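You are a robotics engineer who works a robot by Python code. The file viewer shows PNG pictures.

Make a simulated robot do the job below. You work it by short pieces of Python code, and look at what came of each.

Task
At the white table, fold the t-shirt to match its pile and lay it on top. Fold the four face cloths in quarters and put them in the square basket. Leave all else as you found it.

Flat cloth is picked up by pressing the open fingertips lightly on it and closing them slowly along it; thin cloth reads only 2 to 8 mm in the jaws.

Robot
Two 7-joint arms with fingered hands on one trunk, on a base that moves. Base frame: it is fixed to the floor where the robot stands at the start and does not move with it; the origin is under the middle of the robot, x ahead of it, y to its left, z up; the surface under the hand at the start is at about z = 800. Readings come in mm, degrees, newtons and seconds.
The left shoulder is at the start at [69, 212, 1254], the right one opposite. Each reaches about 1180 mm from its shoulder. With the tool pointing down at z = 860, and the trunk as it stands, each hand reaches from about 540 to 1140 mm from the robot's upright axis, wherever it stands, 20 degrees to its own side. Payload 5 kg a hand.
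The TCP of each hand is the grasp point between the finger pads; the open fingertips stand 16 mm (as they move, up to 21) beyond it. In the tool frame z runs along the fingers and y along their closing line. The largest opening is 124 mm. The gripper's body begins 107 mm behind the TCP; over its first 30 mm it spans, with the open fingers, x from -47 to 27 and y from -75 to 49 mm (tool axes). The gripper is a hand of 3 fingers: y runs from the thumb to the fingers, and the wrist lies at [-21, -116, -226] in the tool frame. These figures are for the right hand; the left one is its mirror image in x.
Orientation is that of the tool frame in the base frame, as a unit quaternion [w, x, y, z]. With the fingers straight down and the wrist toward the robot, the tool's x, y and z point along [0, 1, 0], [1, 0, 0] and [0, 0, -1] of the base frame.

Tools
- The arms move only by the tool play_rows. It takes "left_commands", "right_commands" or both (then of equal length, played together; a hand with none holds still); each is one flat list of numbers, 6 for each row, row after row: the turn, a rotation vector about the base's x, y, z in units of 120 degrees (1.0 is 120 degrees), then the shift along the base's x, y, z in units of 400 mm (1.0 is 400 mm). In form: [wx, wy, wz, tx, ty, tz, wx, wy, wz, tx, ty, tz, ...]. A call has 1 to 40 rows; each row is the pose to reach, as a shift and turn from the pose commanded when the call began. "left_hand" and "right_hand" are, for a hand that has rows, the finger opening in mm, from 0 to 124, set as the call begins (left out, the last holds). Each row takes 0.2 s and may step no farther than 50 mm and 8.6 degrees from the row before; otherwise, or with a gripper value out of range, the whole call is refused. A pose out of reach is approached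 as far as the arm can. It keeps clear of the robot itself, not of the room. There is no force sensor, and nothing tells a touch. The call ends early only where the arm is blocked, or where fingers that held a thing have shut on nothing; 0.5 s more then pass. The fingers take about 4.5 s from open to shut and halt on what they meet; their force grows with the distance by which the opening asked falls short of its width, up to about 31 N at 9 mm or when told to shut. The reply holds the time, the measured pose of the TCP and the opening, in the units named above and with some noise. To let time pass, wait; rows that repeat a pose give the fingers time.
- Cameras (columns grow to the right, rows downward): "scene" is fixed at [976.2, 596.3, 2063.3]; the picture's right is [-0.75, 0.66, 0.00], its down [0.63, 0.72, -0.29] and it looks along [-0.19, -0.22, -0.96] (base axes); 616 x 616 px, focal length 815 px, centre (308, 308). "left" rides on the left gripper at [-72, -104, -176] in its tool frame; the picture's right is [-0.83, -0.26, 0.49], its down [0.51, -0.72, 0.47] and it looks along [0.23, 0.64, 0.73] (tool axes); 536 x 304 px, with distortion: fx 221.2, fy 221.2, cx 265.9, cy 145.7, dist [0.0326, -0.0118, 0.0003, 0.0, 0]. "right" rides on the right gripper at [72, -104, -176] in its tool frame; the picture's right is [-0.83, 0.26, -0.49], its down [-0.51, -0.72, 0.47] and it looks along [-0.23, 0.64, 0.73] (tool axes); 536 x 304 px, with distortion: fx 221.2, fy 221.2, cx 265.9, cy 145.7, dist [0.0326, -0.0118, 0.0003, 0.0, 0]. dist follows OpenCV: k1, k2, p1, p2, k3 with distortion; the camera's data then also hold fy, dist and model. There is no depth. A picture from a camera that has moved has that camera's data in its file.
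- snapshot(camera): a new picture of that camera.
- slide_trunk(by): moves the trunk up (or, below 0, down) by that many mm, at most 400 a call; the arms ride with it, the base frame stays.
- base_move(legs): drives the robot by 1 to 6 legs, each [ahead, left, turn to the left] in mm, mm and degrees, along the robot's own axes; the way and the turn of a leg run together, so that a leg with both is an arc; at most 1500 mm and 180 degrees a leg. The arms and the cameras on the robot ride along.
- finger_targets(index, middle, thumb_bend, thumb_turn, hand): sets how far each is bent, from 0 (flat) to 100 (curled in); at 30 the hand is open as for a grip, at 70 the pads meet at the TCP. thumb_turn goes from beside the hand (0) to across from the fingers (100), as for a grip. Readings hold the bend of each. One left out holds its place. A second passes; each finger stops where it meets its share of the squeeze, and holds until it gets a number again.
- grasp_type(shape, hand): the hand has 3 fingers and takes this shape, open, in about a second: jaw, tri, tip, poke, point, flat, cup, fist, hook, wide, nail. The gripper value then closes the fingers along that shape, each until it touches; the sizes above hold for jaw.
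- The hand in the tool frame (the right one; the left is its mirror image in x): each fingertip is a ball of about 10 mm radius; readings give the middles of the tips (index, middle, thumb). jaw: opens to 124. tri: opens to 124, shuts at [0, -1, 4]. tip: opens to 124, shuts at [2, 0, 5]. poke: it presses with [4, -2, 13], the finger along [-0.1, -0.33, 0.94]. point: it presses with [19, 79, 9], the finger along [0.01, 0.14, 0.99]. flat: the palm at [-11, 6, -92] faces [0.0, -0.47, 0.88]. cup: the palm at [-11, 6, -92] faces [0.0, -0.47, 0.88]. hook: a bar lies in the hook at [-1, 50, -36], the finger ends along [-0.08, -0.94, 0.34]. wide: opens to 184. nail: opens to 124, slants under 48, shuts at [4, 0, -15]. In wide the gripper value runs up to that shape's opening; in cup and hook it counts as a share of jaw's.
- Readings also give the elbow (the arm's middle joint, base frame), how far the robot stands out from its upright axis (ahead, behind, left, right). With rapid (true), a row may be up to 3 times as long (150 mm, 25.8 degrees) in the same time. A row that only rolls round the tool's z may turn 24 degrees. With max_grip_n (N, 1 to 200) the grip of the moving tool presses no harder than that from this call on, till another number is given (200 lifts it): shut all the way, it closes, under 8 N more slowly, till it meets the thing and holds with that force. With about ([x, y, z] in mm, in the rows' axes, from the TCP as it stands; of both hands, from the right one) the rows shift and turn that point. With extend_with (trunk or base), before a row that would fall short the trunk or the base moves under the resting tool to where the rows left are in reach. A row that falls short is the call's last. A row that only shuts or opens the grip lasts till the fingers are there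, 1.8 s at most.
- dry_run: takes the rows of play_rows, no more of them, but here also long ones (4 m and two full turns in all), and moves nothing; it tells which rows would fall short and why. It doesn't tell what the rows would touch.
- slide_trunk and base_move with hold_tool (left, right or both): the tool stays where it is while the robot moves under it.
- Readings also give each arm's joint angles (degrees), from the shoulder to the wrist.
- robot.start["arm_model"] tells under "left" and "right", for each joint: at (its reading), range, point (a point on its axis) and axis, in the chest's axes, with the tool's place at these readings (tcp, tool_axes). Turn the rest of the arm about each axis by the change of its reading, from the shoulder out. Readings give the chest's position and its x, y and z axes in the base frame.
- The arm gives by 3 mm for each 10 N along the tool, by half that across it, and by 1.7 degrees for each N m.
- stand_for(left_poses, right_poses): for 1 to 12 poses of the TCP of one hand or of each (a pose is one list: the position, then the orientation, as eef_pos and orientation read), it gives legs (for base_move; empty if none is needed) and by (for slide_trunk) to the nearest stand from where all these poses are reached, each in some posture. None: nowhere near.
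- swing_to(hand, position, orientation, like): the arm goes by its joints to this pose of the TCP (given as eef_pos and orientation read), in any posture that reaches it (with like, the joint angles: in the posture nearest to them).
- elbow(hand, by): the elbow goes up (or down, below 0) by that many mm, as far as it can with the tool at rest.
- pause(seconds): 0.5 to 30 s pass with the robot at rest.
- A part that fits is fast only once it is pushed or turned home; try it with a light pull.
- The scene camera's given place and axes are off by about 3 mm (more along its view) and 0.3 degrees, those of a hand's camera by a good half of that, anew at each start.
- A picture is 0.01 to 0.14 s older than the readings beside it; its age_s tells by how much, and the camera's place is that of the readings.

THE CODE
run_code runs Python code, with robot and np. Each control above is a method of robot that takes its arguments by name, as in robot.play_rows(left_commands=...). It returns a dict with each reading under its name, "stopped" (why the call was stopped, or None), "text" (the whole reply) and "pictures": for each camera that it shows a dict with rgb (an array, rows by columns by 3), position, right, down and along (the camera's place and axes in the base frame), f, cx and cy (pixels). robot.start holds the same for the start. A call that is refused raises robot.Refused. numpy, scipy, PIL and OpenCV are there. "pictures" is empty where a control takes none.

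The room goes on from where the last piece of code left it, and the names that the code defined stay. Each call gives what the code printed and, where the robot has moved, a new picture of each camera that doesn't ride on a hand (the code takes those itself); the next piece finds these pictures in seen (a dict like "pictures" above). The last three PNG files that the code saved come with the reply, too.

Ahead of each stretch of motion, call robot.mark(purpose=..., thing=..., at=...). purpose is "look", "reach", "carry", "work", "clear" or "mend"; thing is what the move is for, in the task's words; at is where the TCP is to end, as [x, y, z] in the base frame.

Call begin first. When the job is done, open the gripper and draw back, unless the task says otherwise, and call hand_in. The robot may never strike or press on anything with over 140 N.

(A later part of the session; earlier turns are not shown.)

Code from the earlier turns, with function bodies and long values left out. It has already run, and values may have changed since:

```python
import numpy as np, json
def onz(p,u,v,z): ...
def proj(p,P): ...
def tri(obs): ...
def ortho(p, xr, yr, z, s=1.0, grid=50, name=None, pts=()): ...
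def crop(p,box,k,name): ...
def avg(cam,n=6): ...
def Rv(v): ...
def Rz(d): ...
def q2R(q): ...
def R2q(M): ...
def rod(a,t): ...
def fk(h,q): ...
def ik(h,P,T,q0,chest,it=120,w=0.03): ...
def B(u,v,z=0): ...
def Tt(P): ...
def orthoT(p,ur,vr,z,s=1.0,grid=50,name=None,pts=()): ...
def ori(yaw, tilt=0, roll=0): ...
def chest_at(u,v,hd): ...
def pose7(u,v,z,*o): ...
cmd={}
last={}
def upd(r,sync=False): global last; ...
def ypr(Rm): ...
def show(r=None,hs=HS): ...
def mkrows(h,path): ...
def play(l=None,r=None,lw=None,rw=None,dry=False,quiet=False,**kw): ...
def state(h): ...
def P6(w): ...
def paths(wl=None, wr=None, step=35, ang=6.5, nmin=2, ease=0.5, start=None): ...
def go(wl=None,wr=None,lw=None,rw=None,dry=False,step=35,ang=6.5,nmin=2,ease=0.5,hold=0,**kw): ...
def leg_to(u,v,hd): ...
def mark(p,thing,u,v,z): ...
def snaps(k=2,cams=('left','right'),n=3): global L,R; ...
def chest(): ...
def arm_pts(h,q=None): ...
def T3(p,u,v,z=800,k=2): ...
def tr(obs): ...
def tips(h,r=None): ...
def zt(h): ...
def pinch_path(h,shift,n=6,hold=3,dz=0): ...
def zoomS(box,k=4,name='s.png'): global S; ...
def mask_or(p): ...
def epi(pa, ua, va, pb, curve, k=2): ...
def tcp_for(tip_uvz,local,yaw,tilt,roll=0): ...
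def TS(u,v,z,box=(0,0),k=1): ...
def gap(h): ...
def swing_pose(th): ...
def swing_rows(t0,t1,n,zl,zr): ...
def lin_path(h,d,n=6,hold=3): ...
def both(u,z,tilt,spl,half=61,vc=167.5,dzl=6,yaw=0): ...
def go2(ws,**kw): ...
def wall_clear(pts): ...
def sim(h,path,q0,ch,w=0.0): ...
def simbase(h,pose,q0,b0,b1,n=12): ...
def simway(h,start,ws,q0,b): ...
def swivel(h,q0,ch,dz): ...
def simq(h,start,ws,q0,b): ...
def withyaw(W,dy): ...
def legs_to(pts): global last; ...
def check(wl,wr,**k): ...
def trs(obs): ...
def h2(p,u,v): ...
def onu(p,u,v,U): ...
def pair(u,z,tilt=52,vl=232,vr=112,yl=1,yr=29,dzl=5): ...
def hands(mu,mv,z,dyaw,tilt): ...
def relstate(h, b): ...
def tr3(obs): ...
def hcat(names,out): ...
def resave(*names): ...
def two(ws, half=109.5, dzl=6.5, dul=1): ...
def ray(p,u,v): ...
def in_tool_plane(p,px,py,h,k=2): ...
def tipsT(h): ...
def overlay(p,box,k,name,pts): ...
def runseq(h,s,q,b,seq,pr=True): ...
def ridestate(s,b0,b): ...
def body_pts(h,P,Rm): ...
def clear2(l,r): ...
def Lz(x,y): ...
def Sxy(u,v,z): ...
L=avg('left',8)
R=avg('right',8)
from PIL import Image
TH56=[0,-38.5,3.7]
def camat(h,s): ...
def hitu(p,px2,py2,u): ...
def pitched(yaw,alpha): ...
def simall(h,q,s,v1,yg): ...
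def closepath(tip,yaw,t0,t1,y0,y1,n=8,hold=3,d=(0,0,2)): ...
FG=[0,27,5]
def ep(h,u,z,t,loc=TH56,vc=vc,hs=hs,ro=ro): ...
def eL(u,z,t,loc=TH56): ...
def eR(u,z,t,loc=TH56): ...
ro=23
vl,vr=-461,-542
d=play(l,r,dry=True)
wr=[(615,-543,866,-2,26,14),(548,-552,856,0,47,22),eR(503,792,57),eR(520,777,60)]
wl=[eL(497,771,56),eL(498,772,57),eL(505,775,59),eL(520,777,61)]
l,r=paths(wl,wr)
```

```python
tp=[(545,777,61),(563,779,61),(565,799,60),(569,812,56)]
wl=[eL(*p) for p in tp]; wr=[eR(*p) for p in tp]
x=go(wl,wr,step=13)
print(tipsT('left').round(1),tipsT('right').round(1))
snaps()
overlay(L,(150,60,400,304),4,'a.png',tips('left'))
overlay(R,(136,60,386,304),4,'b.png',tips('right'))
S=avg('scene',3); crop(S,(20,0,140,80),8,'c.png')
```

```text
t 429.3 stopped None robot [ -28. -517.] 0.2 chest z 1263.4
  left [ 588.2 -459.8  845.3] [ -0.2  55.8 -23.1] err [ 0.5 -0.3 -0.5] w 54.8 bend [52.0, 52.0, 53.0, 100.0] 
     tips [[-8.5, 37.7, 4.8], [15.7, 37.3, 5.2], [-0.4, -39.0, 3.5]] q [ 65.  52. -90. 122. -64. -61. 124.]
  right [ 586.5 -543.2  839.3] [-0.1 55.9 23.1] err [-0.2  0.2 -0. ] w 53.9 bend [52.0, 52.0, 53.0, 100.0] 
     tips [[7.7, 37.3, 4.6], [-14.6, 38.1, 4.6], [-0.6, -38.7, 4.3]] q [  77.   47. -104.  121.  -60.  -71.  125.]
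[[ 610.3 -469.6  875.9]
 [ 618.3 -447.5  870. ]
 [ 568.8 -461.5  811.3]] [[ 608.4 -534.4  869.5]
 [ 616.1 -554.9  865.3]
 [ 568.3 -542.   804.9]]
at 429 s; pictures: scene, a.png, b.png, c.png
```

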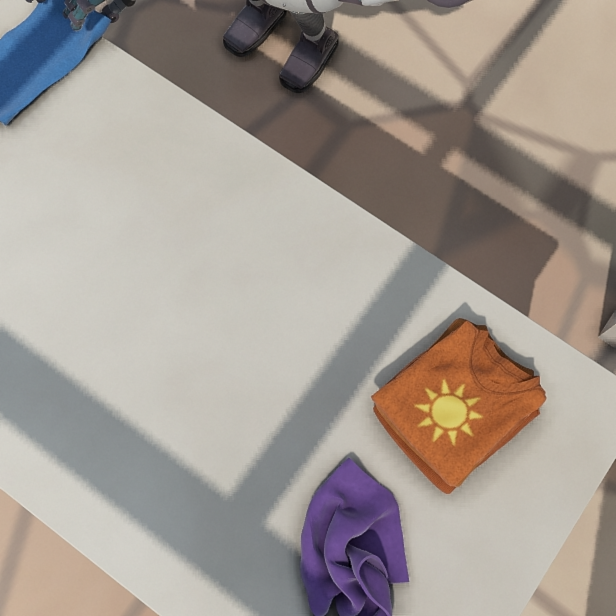

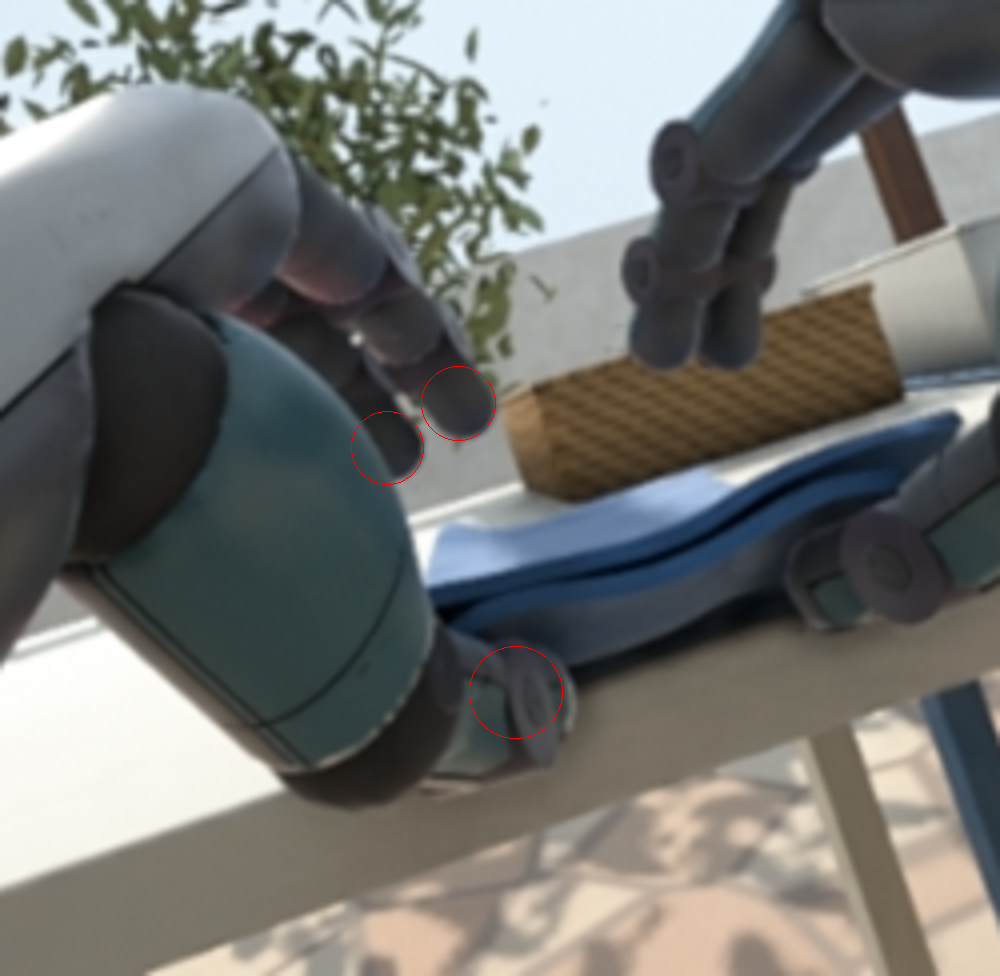

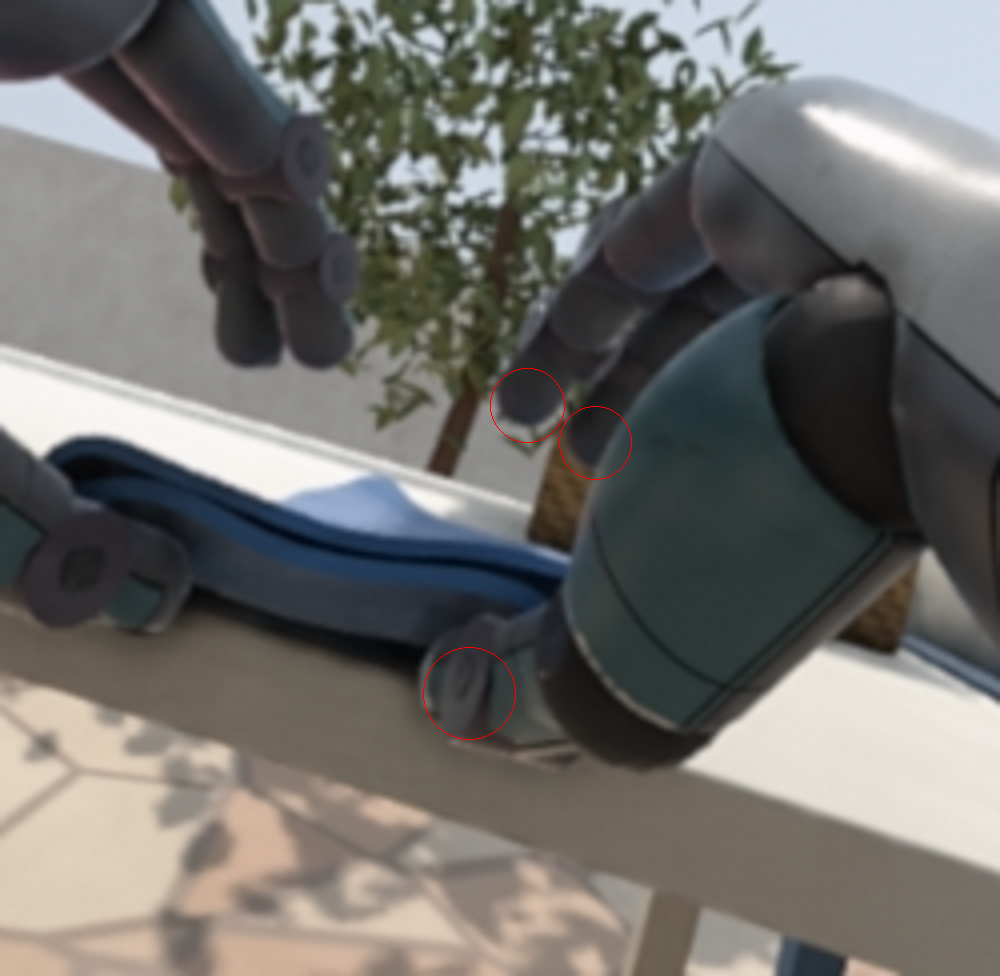

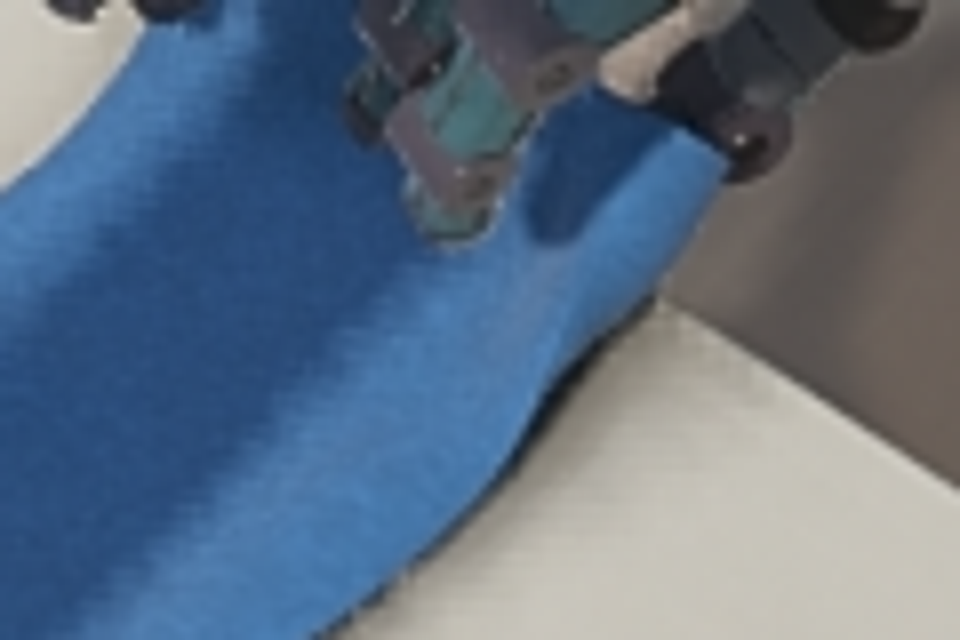

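```python
def closepath(tip,yaw,t0,t1,y0,y1,n=8,hold=3,d=(0,0,2),roll=0):
    out=[]
    for i in range(1,n+1):
        f=i/n; out.append(P6(np.array(tcp_for(np.array(tip)+np.array(d)*f,[0,y0+(y1-y0)*max(0,f*1.1-0.1),4],yaw,t0+(t1-t0)*min(1,2*f),roll))))
    return out+[out[-1]]*hold
l=closepath((569,vl,812),0,56,53,-38.5,-17,d=(0,0,3),roll=-ro); r=closepath((568,vr,805.5),0,56,53,-38.5,-17,d=(0,0,3),roll=ro)
x=play(l,r,lw=0,rw=0)
print(gap('left'),gap('right'))
if gap('left').min()>21 and gap('right').min()>21:
    arc=[(579,849,52,0),(599,884,43,.05),(641,912,29,.25),(692,920,12,.5),(738,907,-3,.72),(774,876,-17,.92),(792,850,-27,1)]
    wl=[(u+2*f,vl+1.5-14*f,z,-4*f,t,-ro) for u,z,t,f in arc]; wr=[(u-1-3*f,vr-1.5-14*f,z-6.5,-4*f,t,ro) for u,z,t,f in arc]
    check(wl,wr); l,r=paths(wl,wr,step=24,ang=6); print(clear2(l,r))
    d=play(l,r,dry=True)
    if 'every row is in reach' in d['text']:
        mark('work','blue face cloth: second fold',795,vr-15,838)
        x=play(l,r)
        print(gap('left'),gap('right'))
snaps()
orthoT(R,(620,880),(-640,-400),810,3.0,50,'c1.png')
orthoT(L,(620,880),(-640,-400),815,3.0,50,'c2.png')
hcat(['c1.png','c2.png'],'c.png')
Image.open('left.png').save('left.png');Image.open('right.png').save('right.png')
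```

```text
t 432.1 stopped None robot [ -28. -517.] 0.2 chest z 1263.6
  left [ 576.  -459.8  830.7] [ -0.1  53.2 -23.2] err [-0.2 -0.3 -0.1] w 0.0 bend [70.0, 71.0, 67.0, 100.0] 
     tips [[-8.7, 4.7, 6.1], [18.3, 2.0, 4.3], [-1.4, -17.7, 4.3]] q [ 64.  52. -90. 123. -62. -61. 123.]
  right [ 575.2 -543.4  824.4] [-0.1 53.  23.1] err [-0.1  0.2  0.1] w 2.1 bend [71.0, 71.0, 63.0, 100.0] 
     tips [[7.8, 1.8, 4.3], [-15.0, 1.2, 5.5], [0.1, -24.1, 3.7]] q [  75.   47. -104.  122.  -59.  -70.  125.]
[23.6 27.9] [27.  29.5]
left 13 err 0.0 wall 522 j4 130.0 q [105.  31. -94.  75.  91. -58.  50.] elb [ 456.  -87. 1172.]
right 13 err 0.0 wall 1272 j4 129.0 q [ 108.   33. -100.   79.   88.  -53.   63.] elb [ 457. -957. 1192.]
cams 89
29
every row is in reach
left fingertips at the last pose, as now bent (base frame): [[882.0, -300.0, 847.0], [872.0, -276.0, 840.0], [861.0, -295.0, 855.0]]
right fingertips at the last pose, as now bent (base frame): [[890.0, -364.0, 841.0], [889.0, -386.0, 833.0], [869.0, -375.0, 850.0]]
t 435.8 stopped None robot [ -28. -517.] 0.2 chest z 1264.0
  left [ 794.6 -474.8  849.7] [ -4.2 -27.4 -23.1] err [ 0.6 -1.3 -0.3] w 0.0 bend [70.0, 71.0, 68.0, 100.0] 
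     tips [[-8.0, 3.7, 5.1], [9.7, 4.1, 4.8], [-1.4, -17.7, 4.3]] q [104.  31. -93.  75.  90. -59.  50.]
  right [ 789.3 -556.8  843.8] [ -4.  -27.1  23.1] err [1.3 0.7 0.3] w 0.0 bend [70.0, 72.0, 67.0, 100.0] 
     tips [[8.4, 1.8, 5.1], [-16.5, -1.2, 4.2], [-0.9, -17.9, 4.4]] q [ 108.   32. -100.   79.   88.  -53.   63.]
[22.4 24.5] [21.8 22.9]
at 436 s; pictures: scene, c.png, left.png, right.png
```

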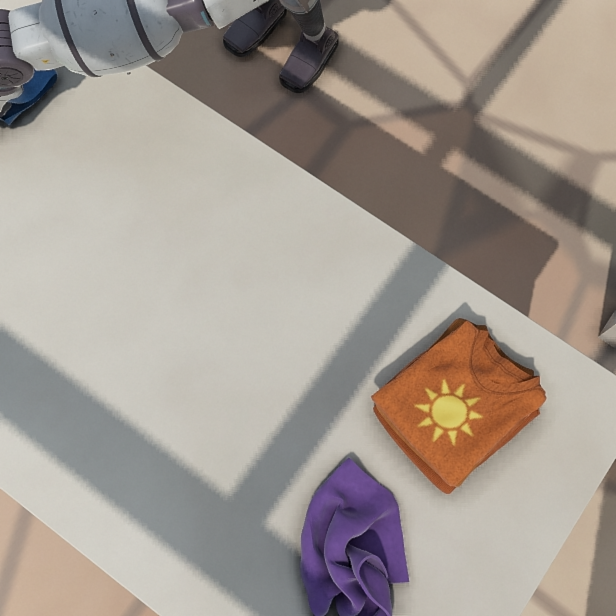

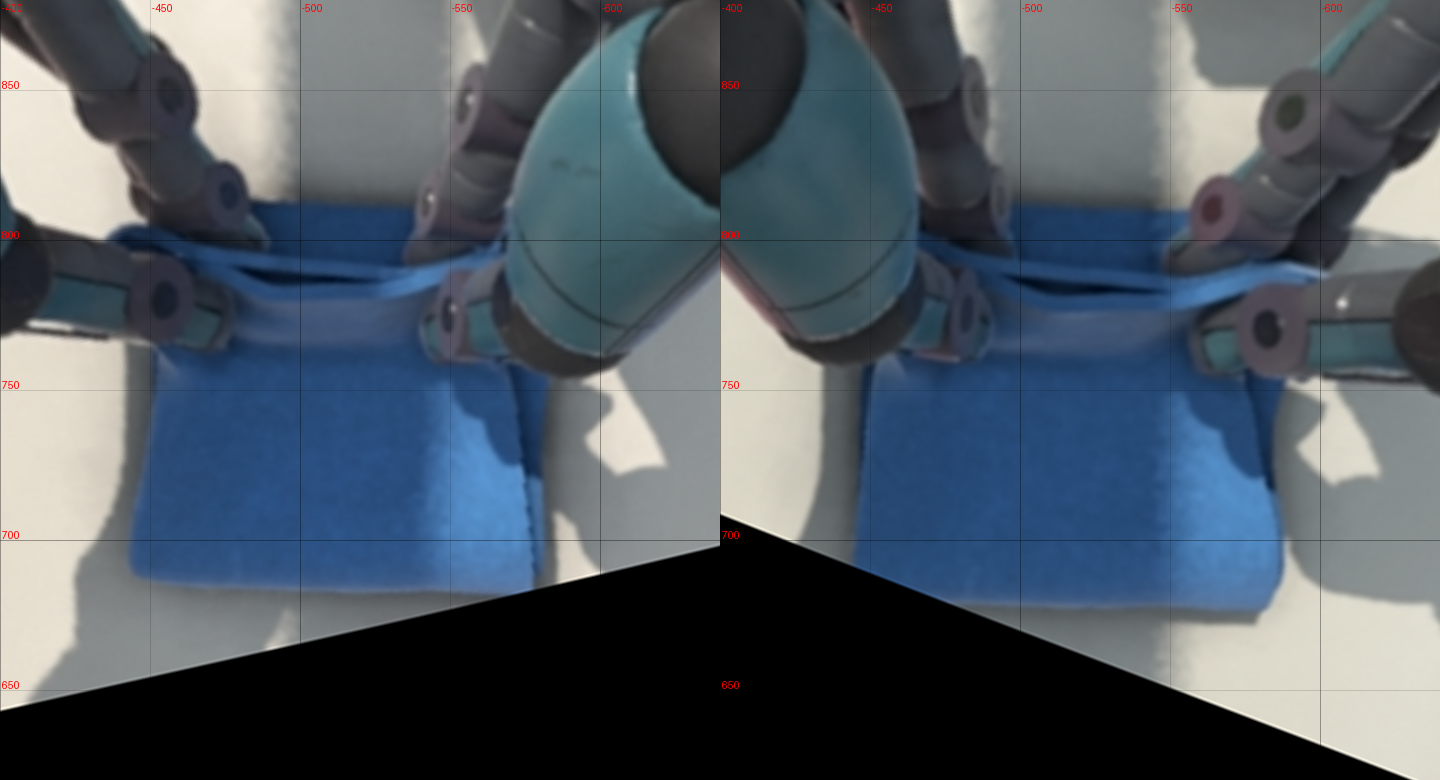

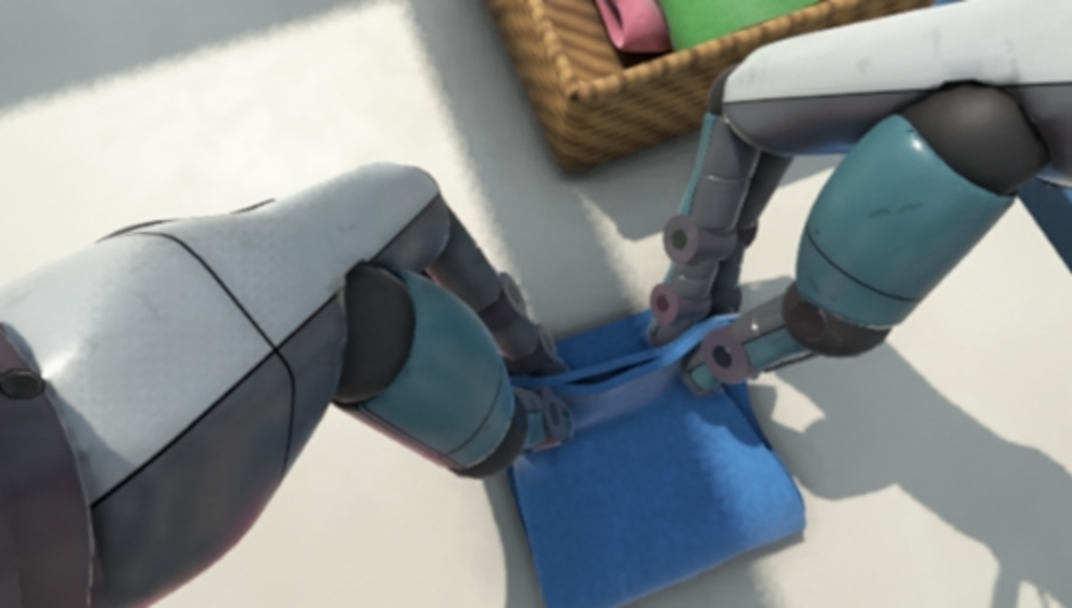

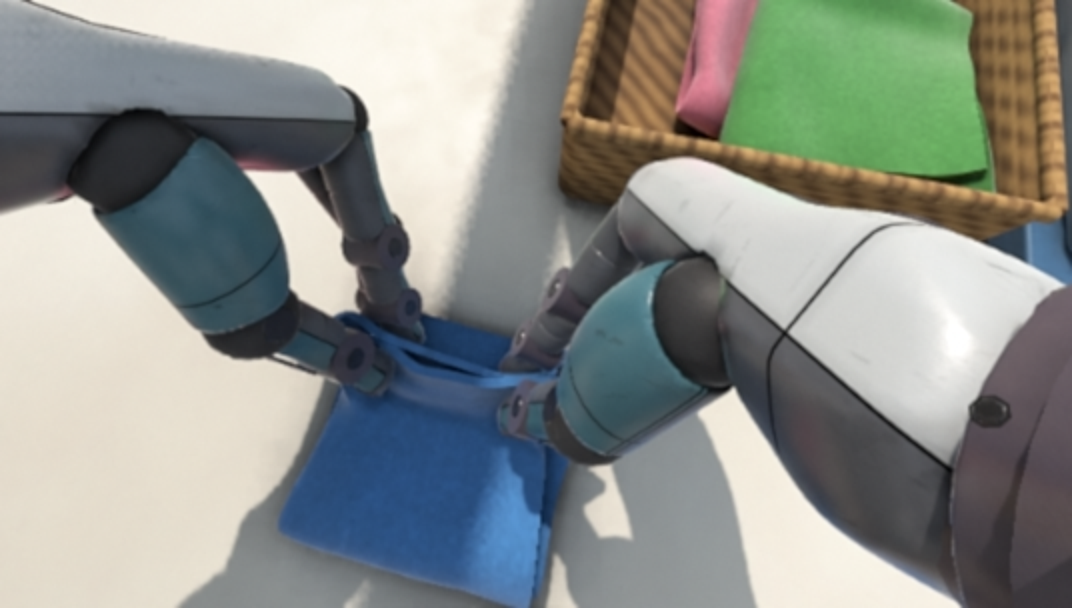

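```python
sl,sr=state('left'),state('right')
x=go([sl+[2,0,-9,0,-5,0]],[sr+[2,0,-9,0,-5,0]],step=6,ang=4,quiet=True)
mark('clear','blue face cloth',825,-557,850)
def relpath(h):
    s=state(h); return [P6(s+np.r_[du,0,dz,0,0,0]) for du,dz in ((0,0.5),(0,1.5),(2,3),(6,5),(10,6),(12,6))]
x=play(relpath('left'),relpath('right'),lw=34,rw=34)
print(tipsT('left').round(1),tipsT('right').round(1))
snaps()
orthoT(R,(620,880),(-640,-400),815,3.0,50,'c1.png')
orthoT(L,(620,880),(-640,-400),820,3.0,50,'c2.png')
hcat(['c1.png','c2.png'],'c.png')
```

```text
t 439.8 stopped None robot [ -28. -517.] 0.2 chest z 1262.6
  left [ 807.3 -473.8  846.6] [ -4.2 -31.8 -22.7] err [-0.7 -0.3 -0.4] w 36.3 bend [59.0, 59.0, 58.0, 100.0] 
     tips [[-9.0, 27.5, 5.3], [15.7, 26.5, 5.0], [0.0, -27.9, 3.3]] q [104.  28. -92.  67.  95. -63.  45.]
  right [ 801.5 -557.9  841.7] [ -3.9 -31.9  23.2] err [-0.5 -0.4  1.2] w 35.4 bend [59.0, 59.0, 58.0, 100.0] 
     tips [[7.2, 26.8, 4.4], [-15.0, 26.9, 5.2], [0.1, -27.7, 2.7]] q [107.  30. -98.  72.  95. -57.  57.]
[[ 829.1 -485.7  830.9]
 [ 825.1 -462.5  823.6]
 [ 781.9 -473.2  858.7]] [[ 824.2 -551.1  826.5]
 [ 817.9 -570.8  818.4]
 [ 776.9 -555.1  854.3]]
at 440 s; pictures: scene, c1.png, c2.png, c.png
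```

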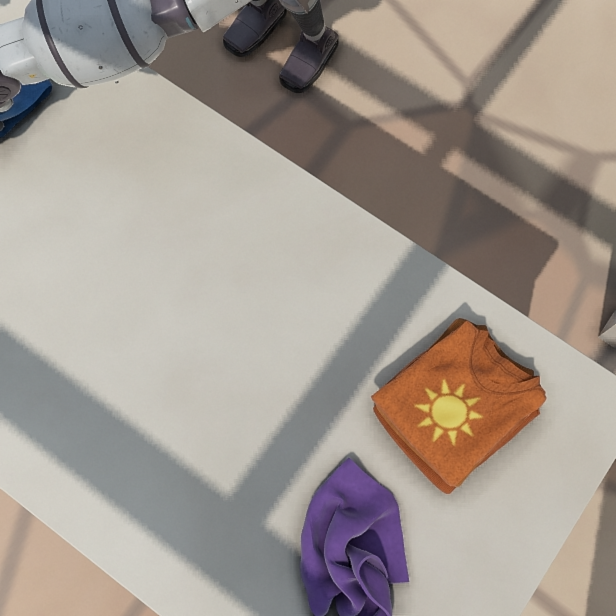

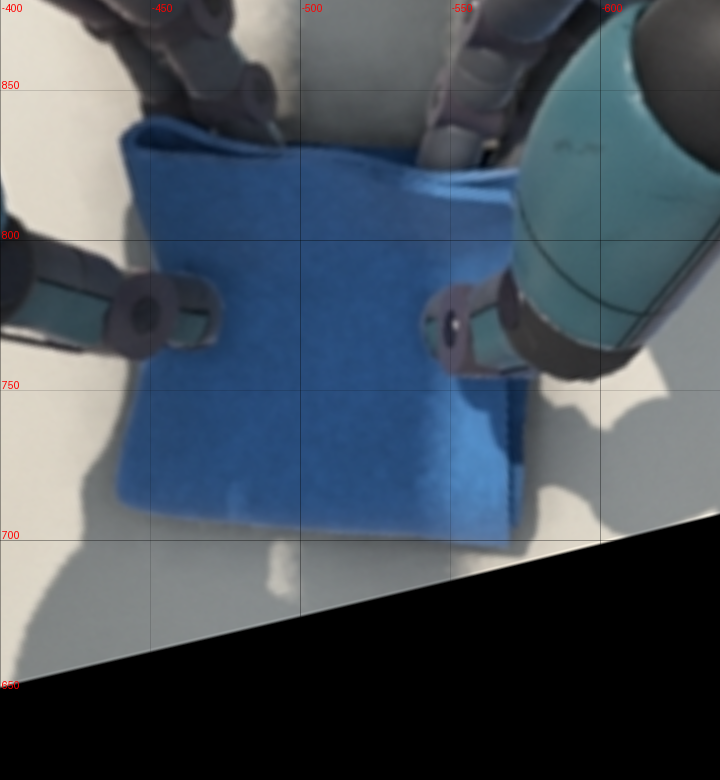

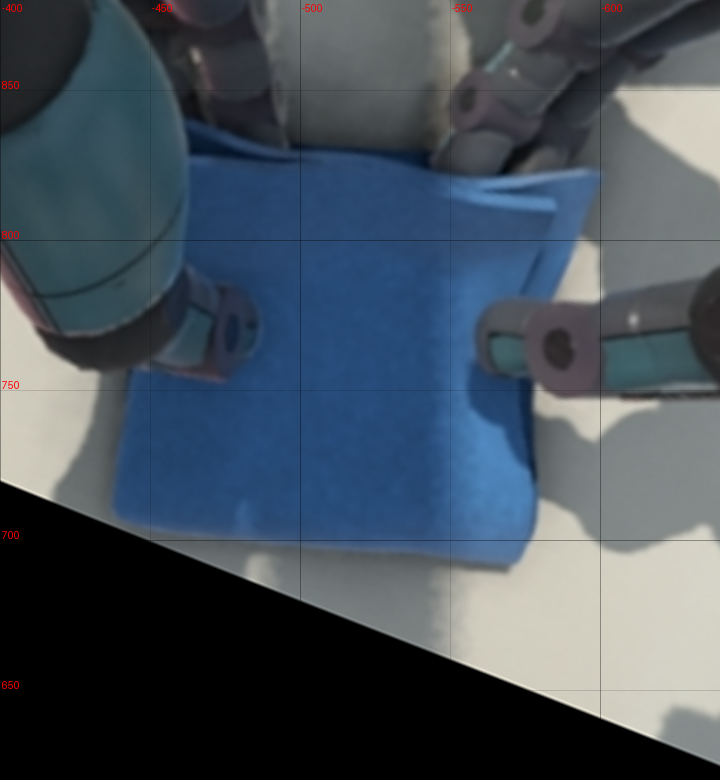

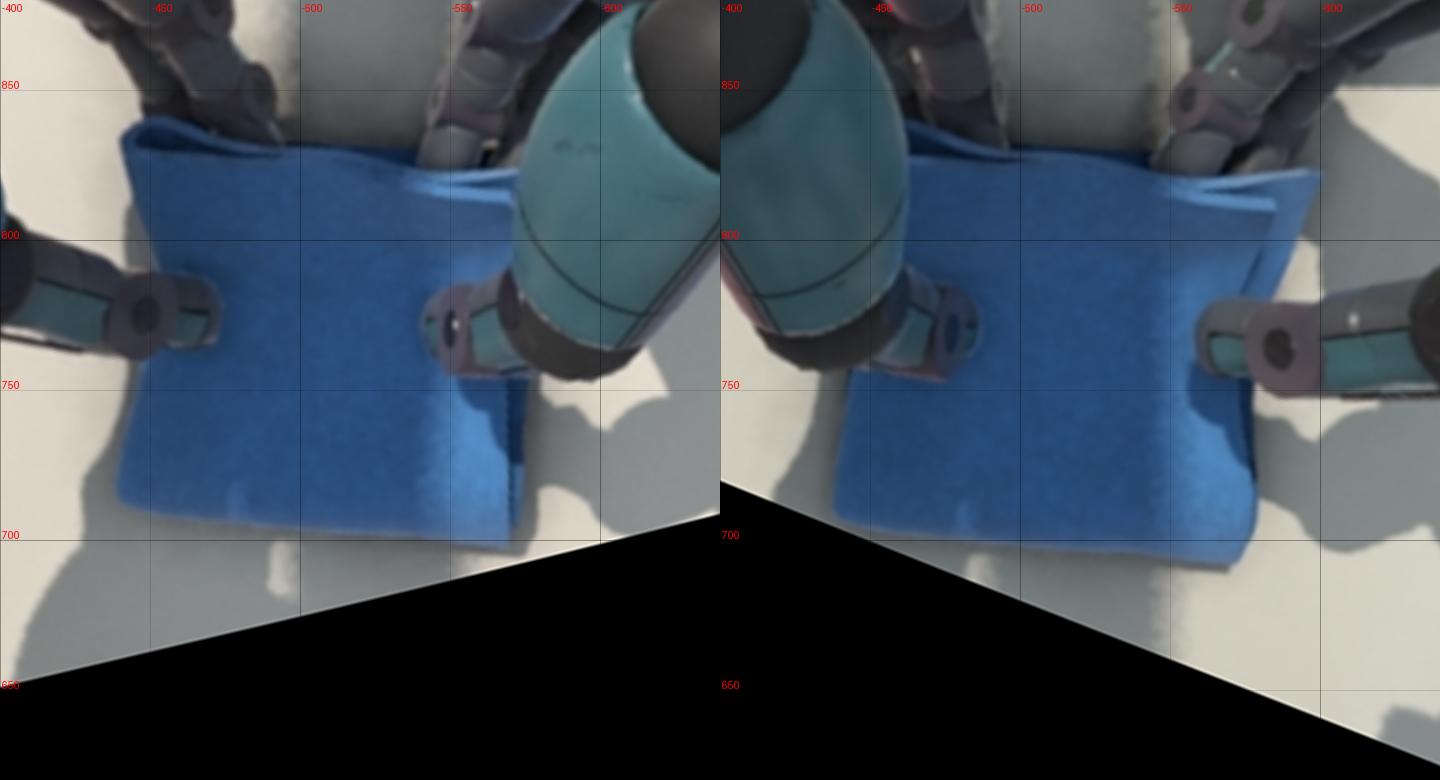

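```python
vl,vr=-466,-556
wl=[tcp_for((831,-477,833),FG,-4,-27,-21),tcp_for((847,-475,837),FG,-4,-19,-19),tcp_for((847,-462,868),FG,-3,-10,-15),(740,-385,912,0,8,-12),(610,-390,900,0,32,-16),(515,-435,850,0,52,-21),eL(495,769,56)]
wr=[tcp_for((825,-559,829),FG,-4,-27,21),tcp_for((841,-561,833),FG,-3,-19,19),tcp_for((841,-570,864),FG,2,-10,14),(800,-575,892,24,-2,6),(785,-555,893,52,0),(772,-520,880,78,1),(766,-503,865,90,1)]
check(wl,wr); l,r=paths(wl,wr); print(clear2(l,r),len(l))
for P,Rm in r[:5]: print(Tt(P+Rm@[-16,48,-45]).round(),Tt(P+Rm@[-16,49,-107]).round())
d=play(l,r,dry=True)
if 'every row is in reach' in d['text']:
    x=play(l[:7],r[:7],quiet=True)
    mark('reach','blue face cloth: folded slab',766,-503,865)
    x=play(l[7:],r[7:],lw=56,rw=40)
    snaps()
    orthoT(R,(660,880),(-640,-400),815,3,50,'c1.png')
```

```text
left 19 err 0.0 wall 485 j4 136.0 q [  69.   51. -106.  123.  -70.  -74.  127.] elb [ 254.   43. 1006.]
right 19 err 0.0 wall 1348 j4 91.0 q [106.  28. -94.  75. 115. -53. -55.] elb [ 472. -921. 1176.]
cams 66
6 19
[ 860. -594.  853.] [ 886. -619.  903.]
[ 863. -594.  859.] [ 887. -618.  912.]
[ 873. -594.  865.] [ 892. -616.  920.]
[ 872. -596.  882.] [ 887. -614.  939.]
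[ 870. -597.  905.] [ 882. -611.  964.]
every row is in reach
left fingertips at the last pose, as now bent (base frame): [[620.0, -348.0, 824.0], [622.0, -325.0, 819.0], [589.0, -347.0, 778.0]]
right fingertips at the last pose, as now bent (base frame): [[843.0, -301.0, 861.0], [865.0, -296.0, 861.0], [862.0, -353.0, 862.0]]
t 444.9 stopped None robot [ -28. -517.] 0.2 chest z 1264.3
  left [ 513.2 -465.1  802.8] [  0.1  56.2 -23. ] err [-0.5 -0.5 -0. ] w 55.4 bend [52.0, 52.0, 52.0, 100.0] 
     tips [[-7.8, 37.2, 5.5], [17.0, 37.7, 4.9], [-0.5, -39.4, 3.1]] q [  67.   51. -105.  123.  -71.  -73.  126.]
  right [ 765.6 -503.1  865.6] [89.9  1.1  0.1] err [-0.4 -0.1  0.6] w 40.1 bend [57.0, 57.0, 57.0, 100.0] 
     tips [[8.8, 29.9, 4.6], [-14.6, 29.9, 4.7], [0.3, -31.1, 2.8]] q [105.  28. -93.  75. 114. -54. -55.]
at 445 s; pictures: scene, left.png, right.png, c1.png
```

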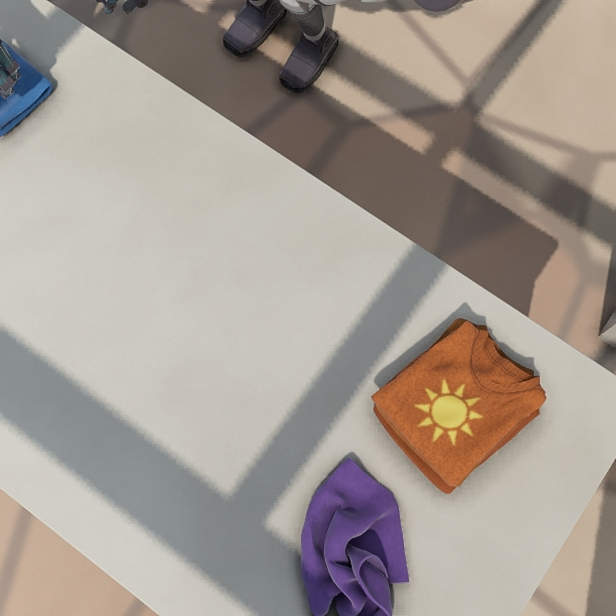

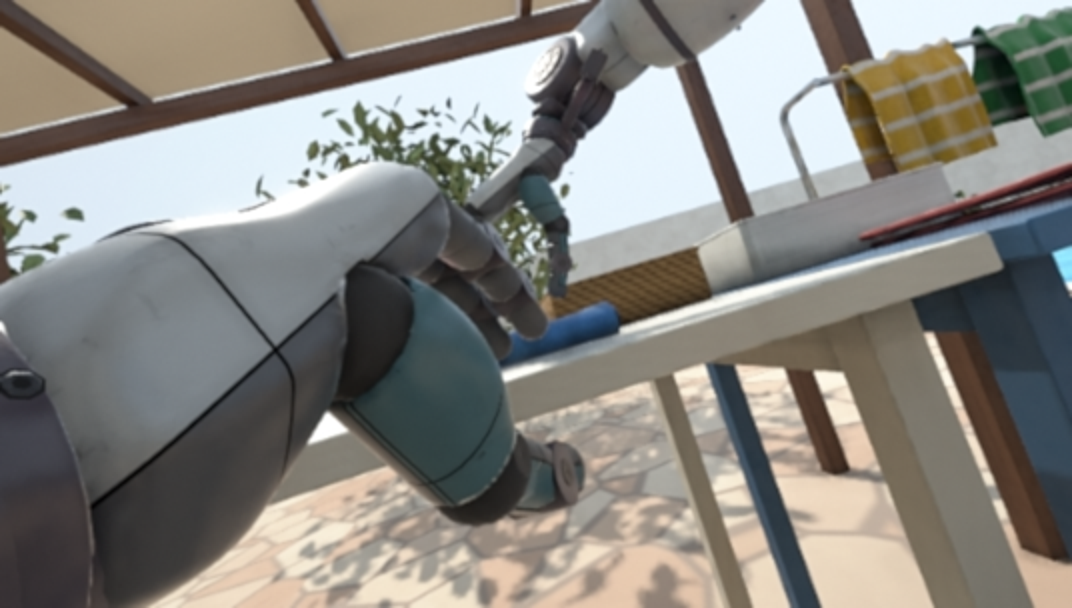

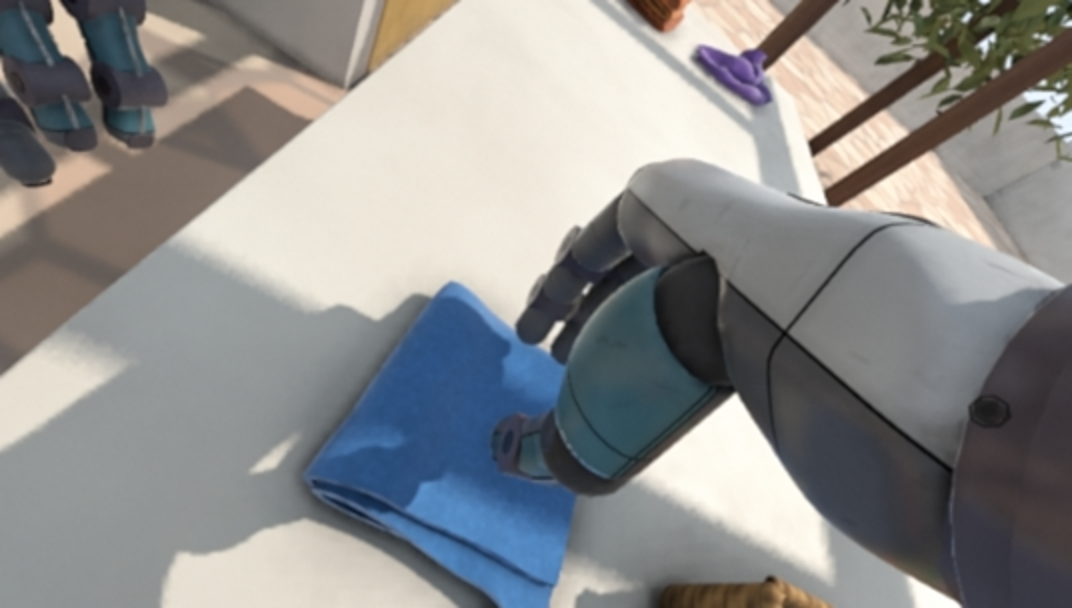

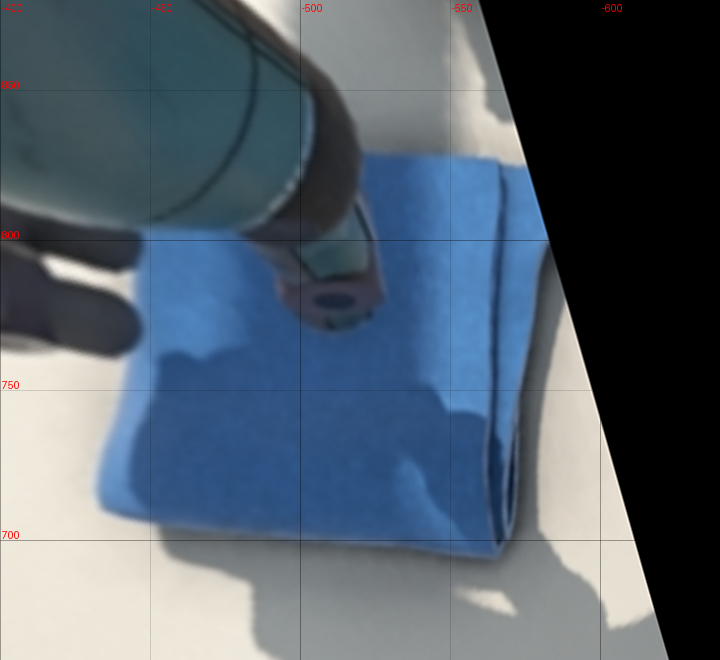

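```python
mark('work','blue face cloth: turn and slide to the table edge',627,-511,823)
x=go(None,[(763,-495,842,90,1),(763,-495,823,90,1)],step=13,hold=1)
e=Tt(np.array(last['right_eef_pos']))[2]-823
if 1<e<5:
    wr=[(742,-498,823,62,1),(706,-504,823,28,1),(664,-509,823,2,1),(636,-511,823,-3,1)]
    x=go(None,wr,step=17,ang=6)
    snaps()
    S=avg('scene',3)
    orthoT(R,(500,740),(-640,-380),815,2.6,50,'c1.png')
    orthoT(S,(500,740),(-640,-380),815,2.6,50,'c2.png')
    hcat(['c1.png','c2.png'],'c.png')
    overlay(L,(220,110,400,240),6,'a.png',tips('left'))
```

```text
t 446.0 stopped None robot [ -28. -517.] 0.2 chest z 1264.3
  right [ 762.4 -495.2  825.5] [89.8  1.1  0.1] err [-0.6 -0.2  2.5] w 40.3 bend [57.0, 57.0, 57.0, 100.0] 
     tips [[8.8, 29.9, 4.6], [-15.4, 29.6, 4.8], [0.3, -31.1, 2.8]] q [102.  27. -93.  73. 112. -52. -56.]
t 449.9 stopped None robot [ -28. -517.] 0.2 chest z 1263.5
  right [ 636.  -510.7  825.9] [-3.1  1.2  0.4] err [0.  0.3 2.9] w 42.3 bend [57.0, 57.0, 56.0, 100.0] 
     tips [[7.7, 29.9, 4.8], [-16.0, 28.9, 5.1], [-0.9, -31.8, 2.8]] q [ 102.   32. -101.  115.   32.  -80.   96.]
at 450 s; pictures: scene, c2.png, c.png, a.png
```

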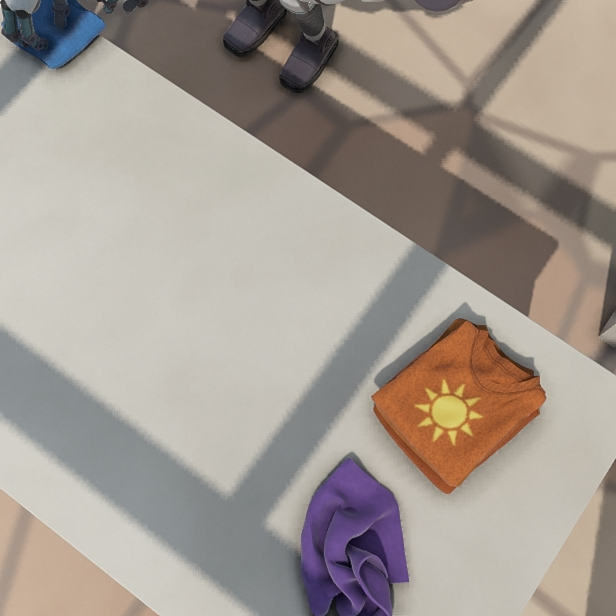

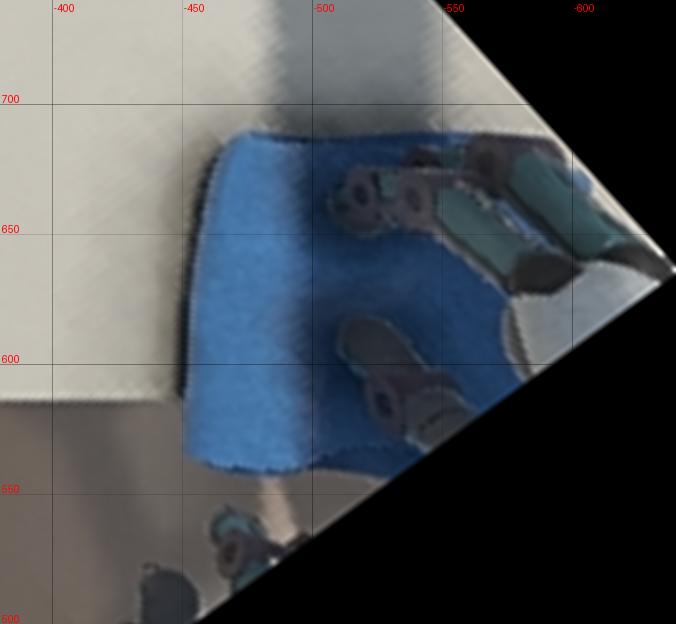

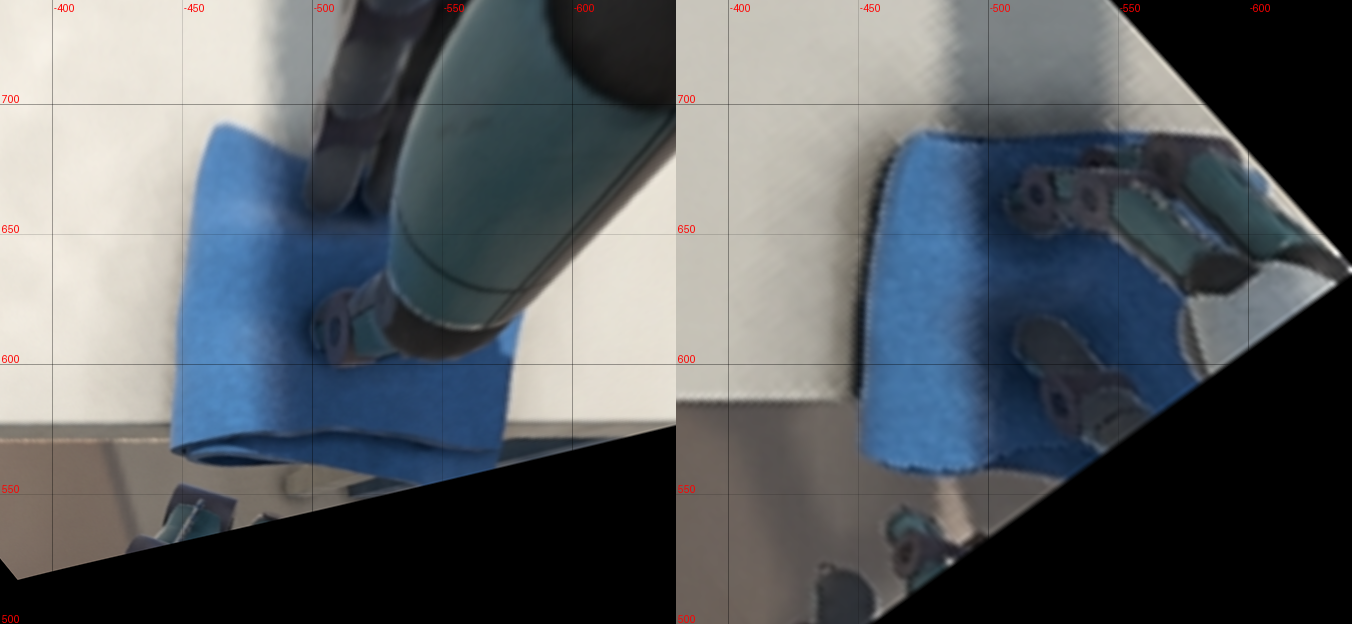

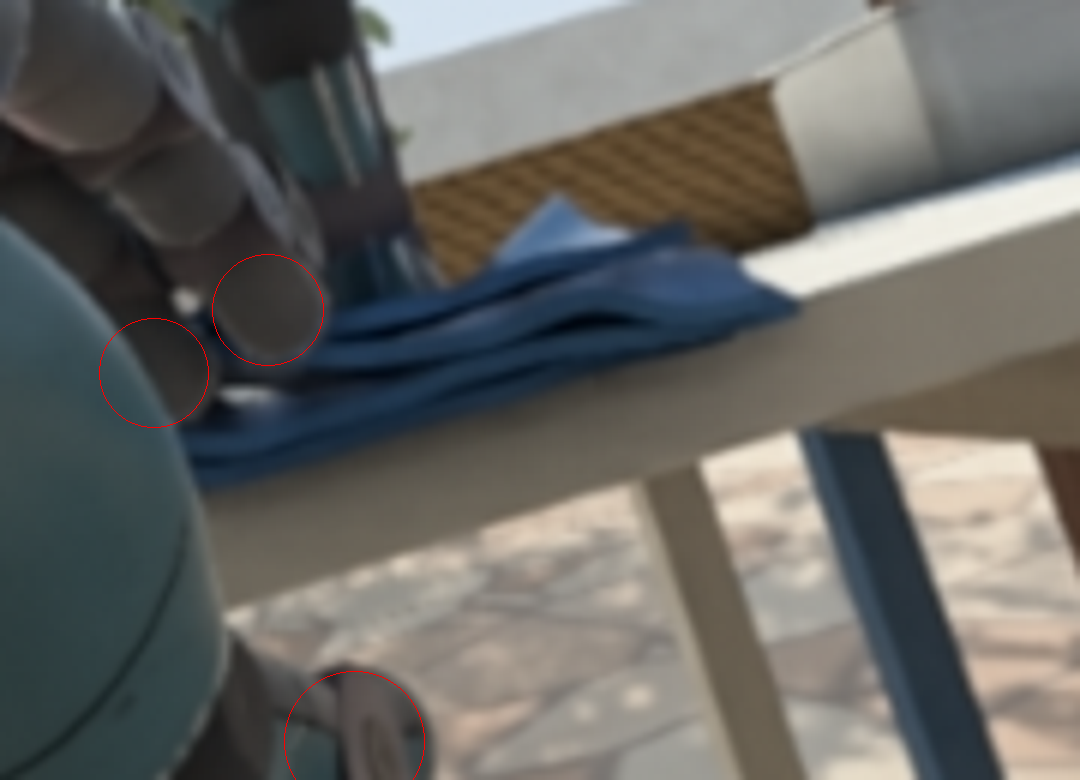

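```python
vl,vr=-464,-553
wl=[eL(520,780,62)]; wr=[(619,-510,823.5,-1,1)]
l,r=paths(wl,wr,step=9); print(clear2(l,r))
x=play(l,r)
snaps()
S=avg('scene',3)
orthoT(R,(500,740),(-640,-380),815,2.6,50,'c1.png')
orthoT(S,(500,740),(-640,-380),815,2.6,50,'c2.png')
hcat(['c1.png','c2.png'],'c.png')
overlay(L,(220,110,400,240),6,'a.png',tips('left'))
print(clear2([P6(np.array(eL(569,812,56)))],[cmd['right']]),clear2([P6(np.array(eL(565,799,60)))],[cmd['right']]))
```

```text
36
t 451.5 stopped None robot [ -28. -517.] 0.2 chest z 1263.5
  left [ 534.6 -463.   816. ] [ -0.   62.1 -23. ] err [-0.5 -0.4  0.4] w 55.4 bend [52.0, 52.0, 52.0, 100.0] 
     tips [[-7.8, 37.2, 5.5], [17.0, 37.7, 4.9], [-0.5, -39.4, 3.1]] q [  68.   50. -103.  120.  -76.  -73.  128.]
  right [ 619.5 -510.   825.6] [-1.1  1.   0.2] err [0.5 0.  2.1] w 32.3 bend [59.0, 60.0, 59.0, 100.0] 
     tips [[7.9, 25.8, 4.9], [-14.8, 25.8, 4.9], [0.6, -26.1, 2.9]] q [ 101.   33. -101.  117.   32.  -80.   96.]
3 5
at 452 s; pictures: scene, c2.png, c.png, a.png
```

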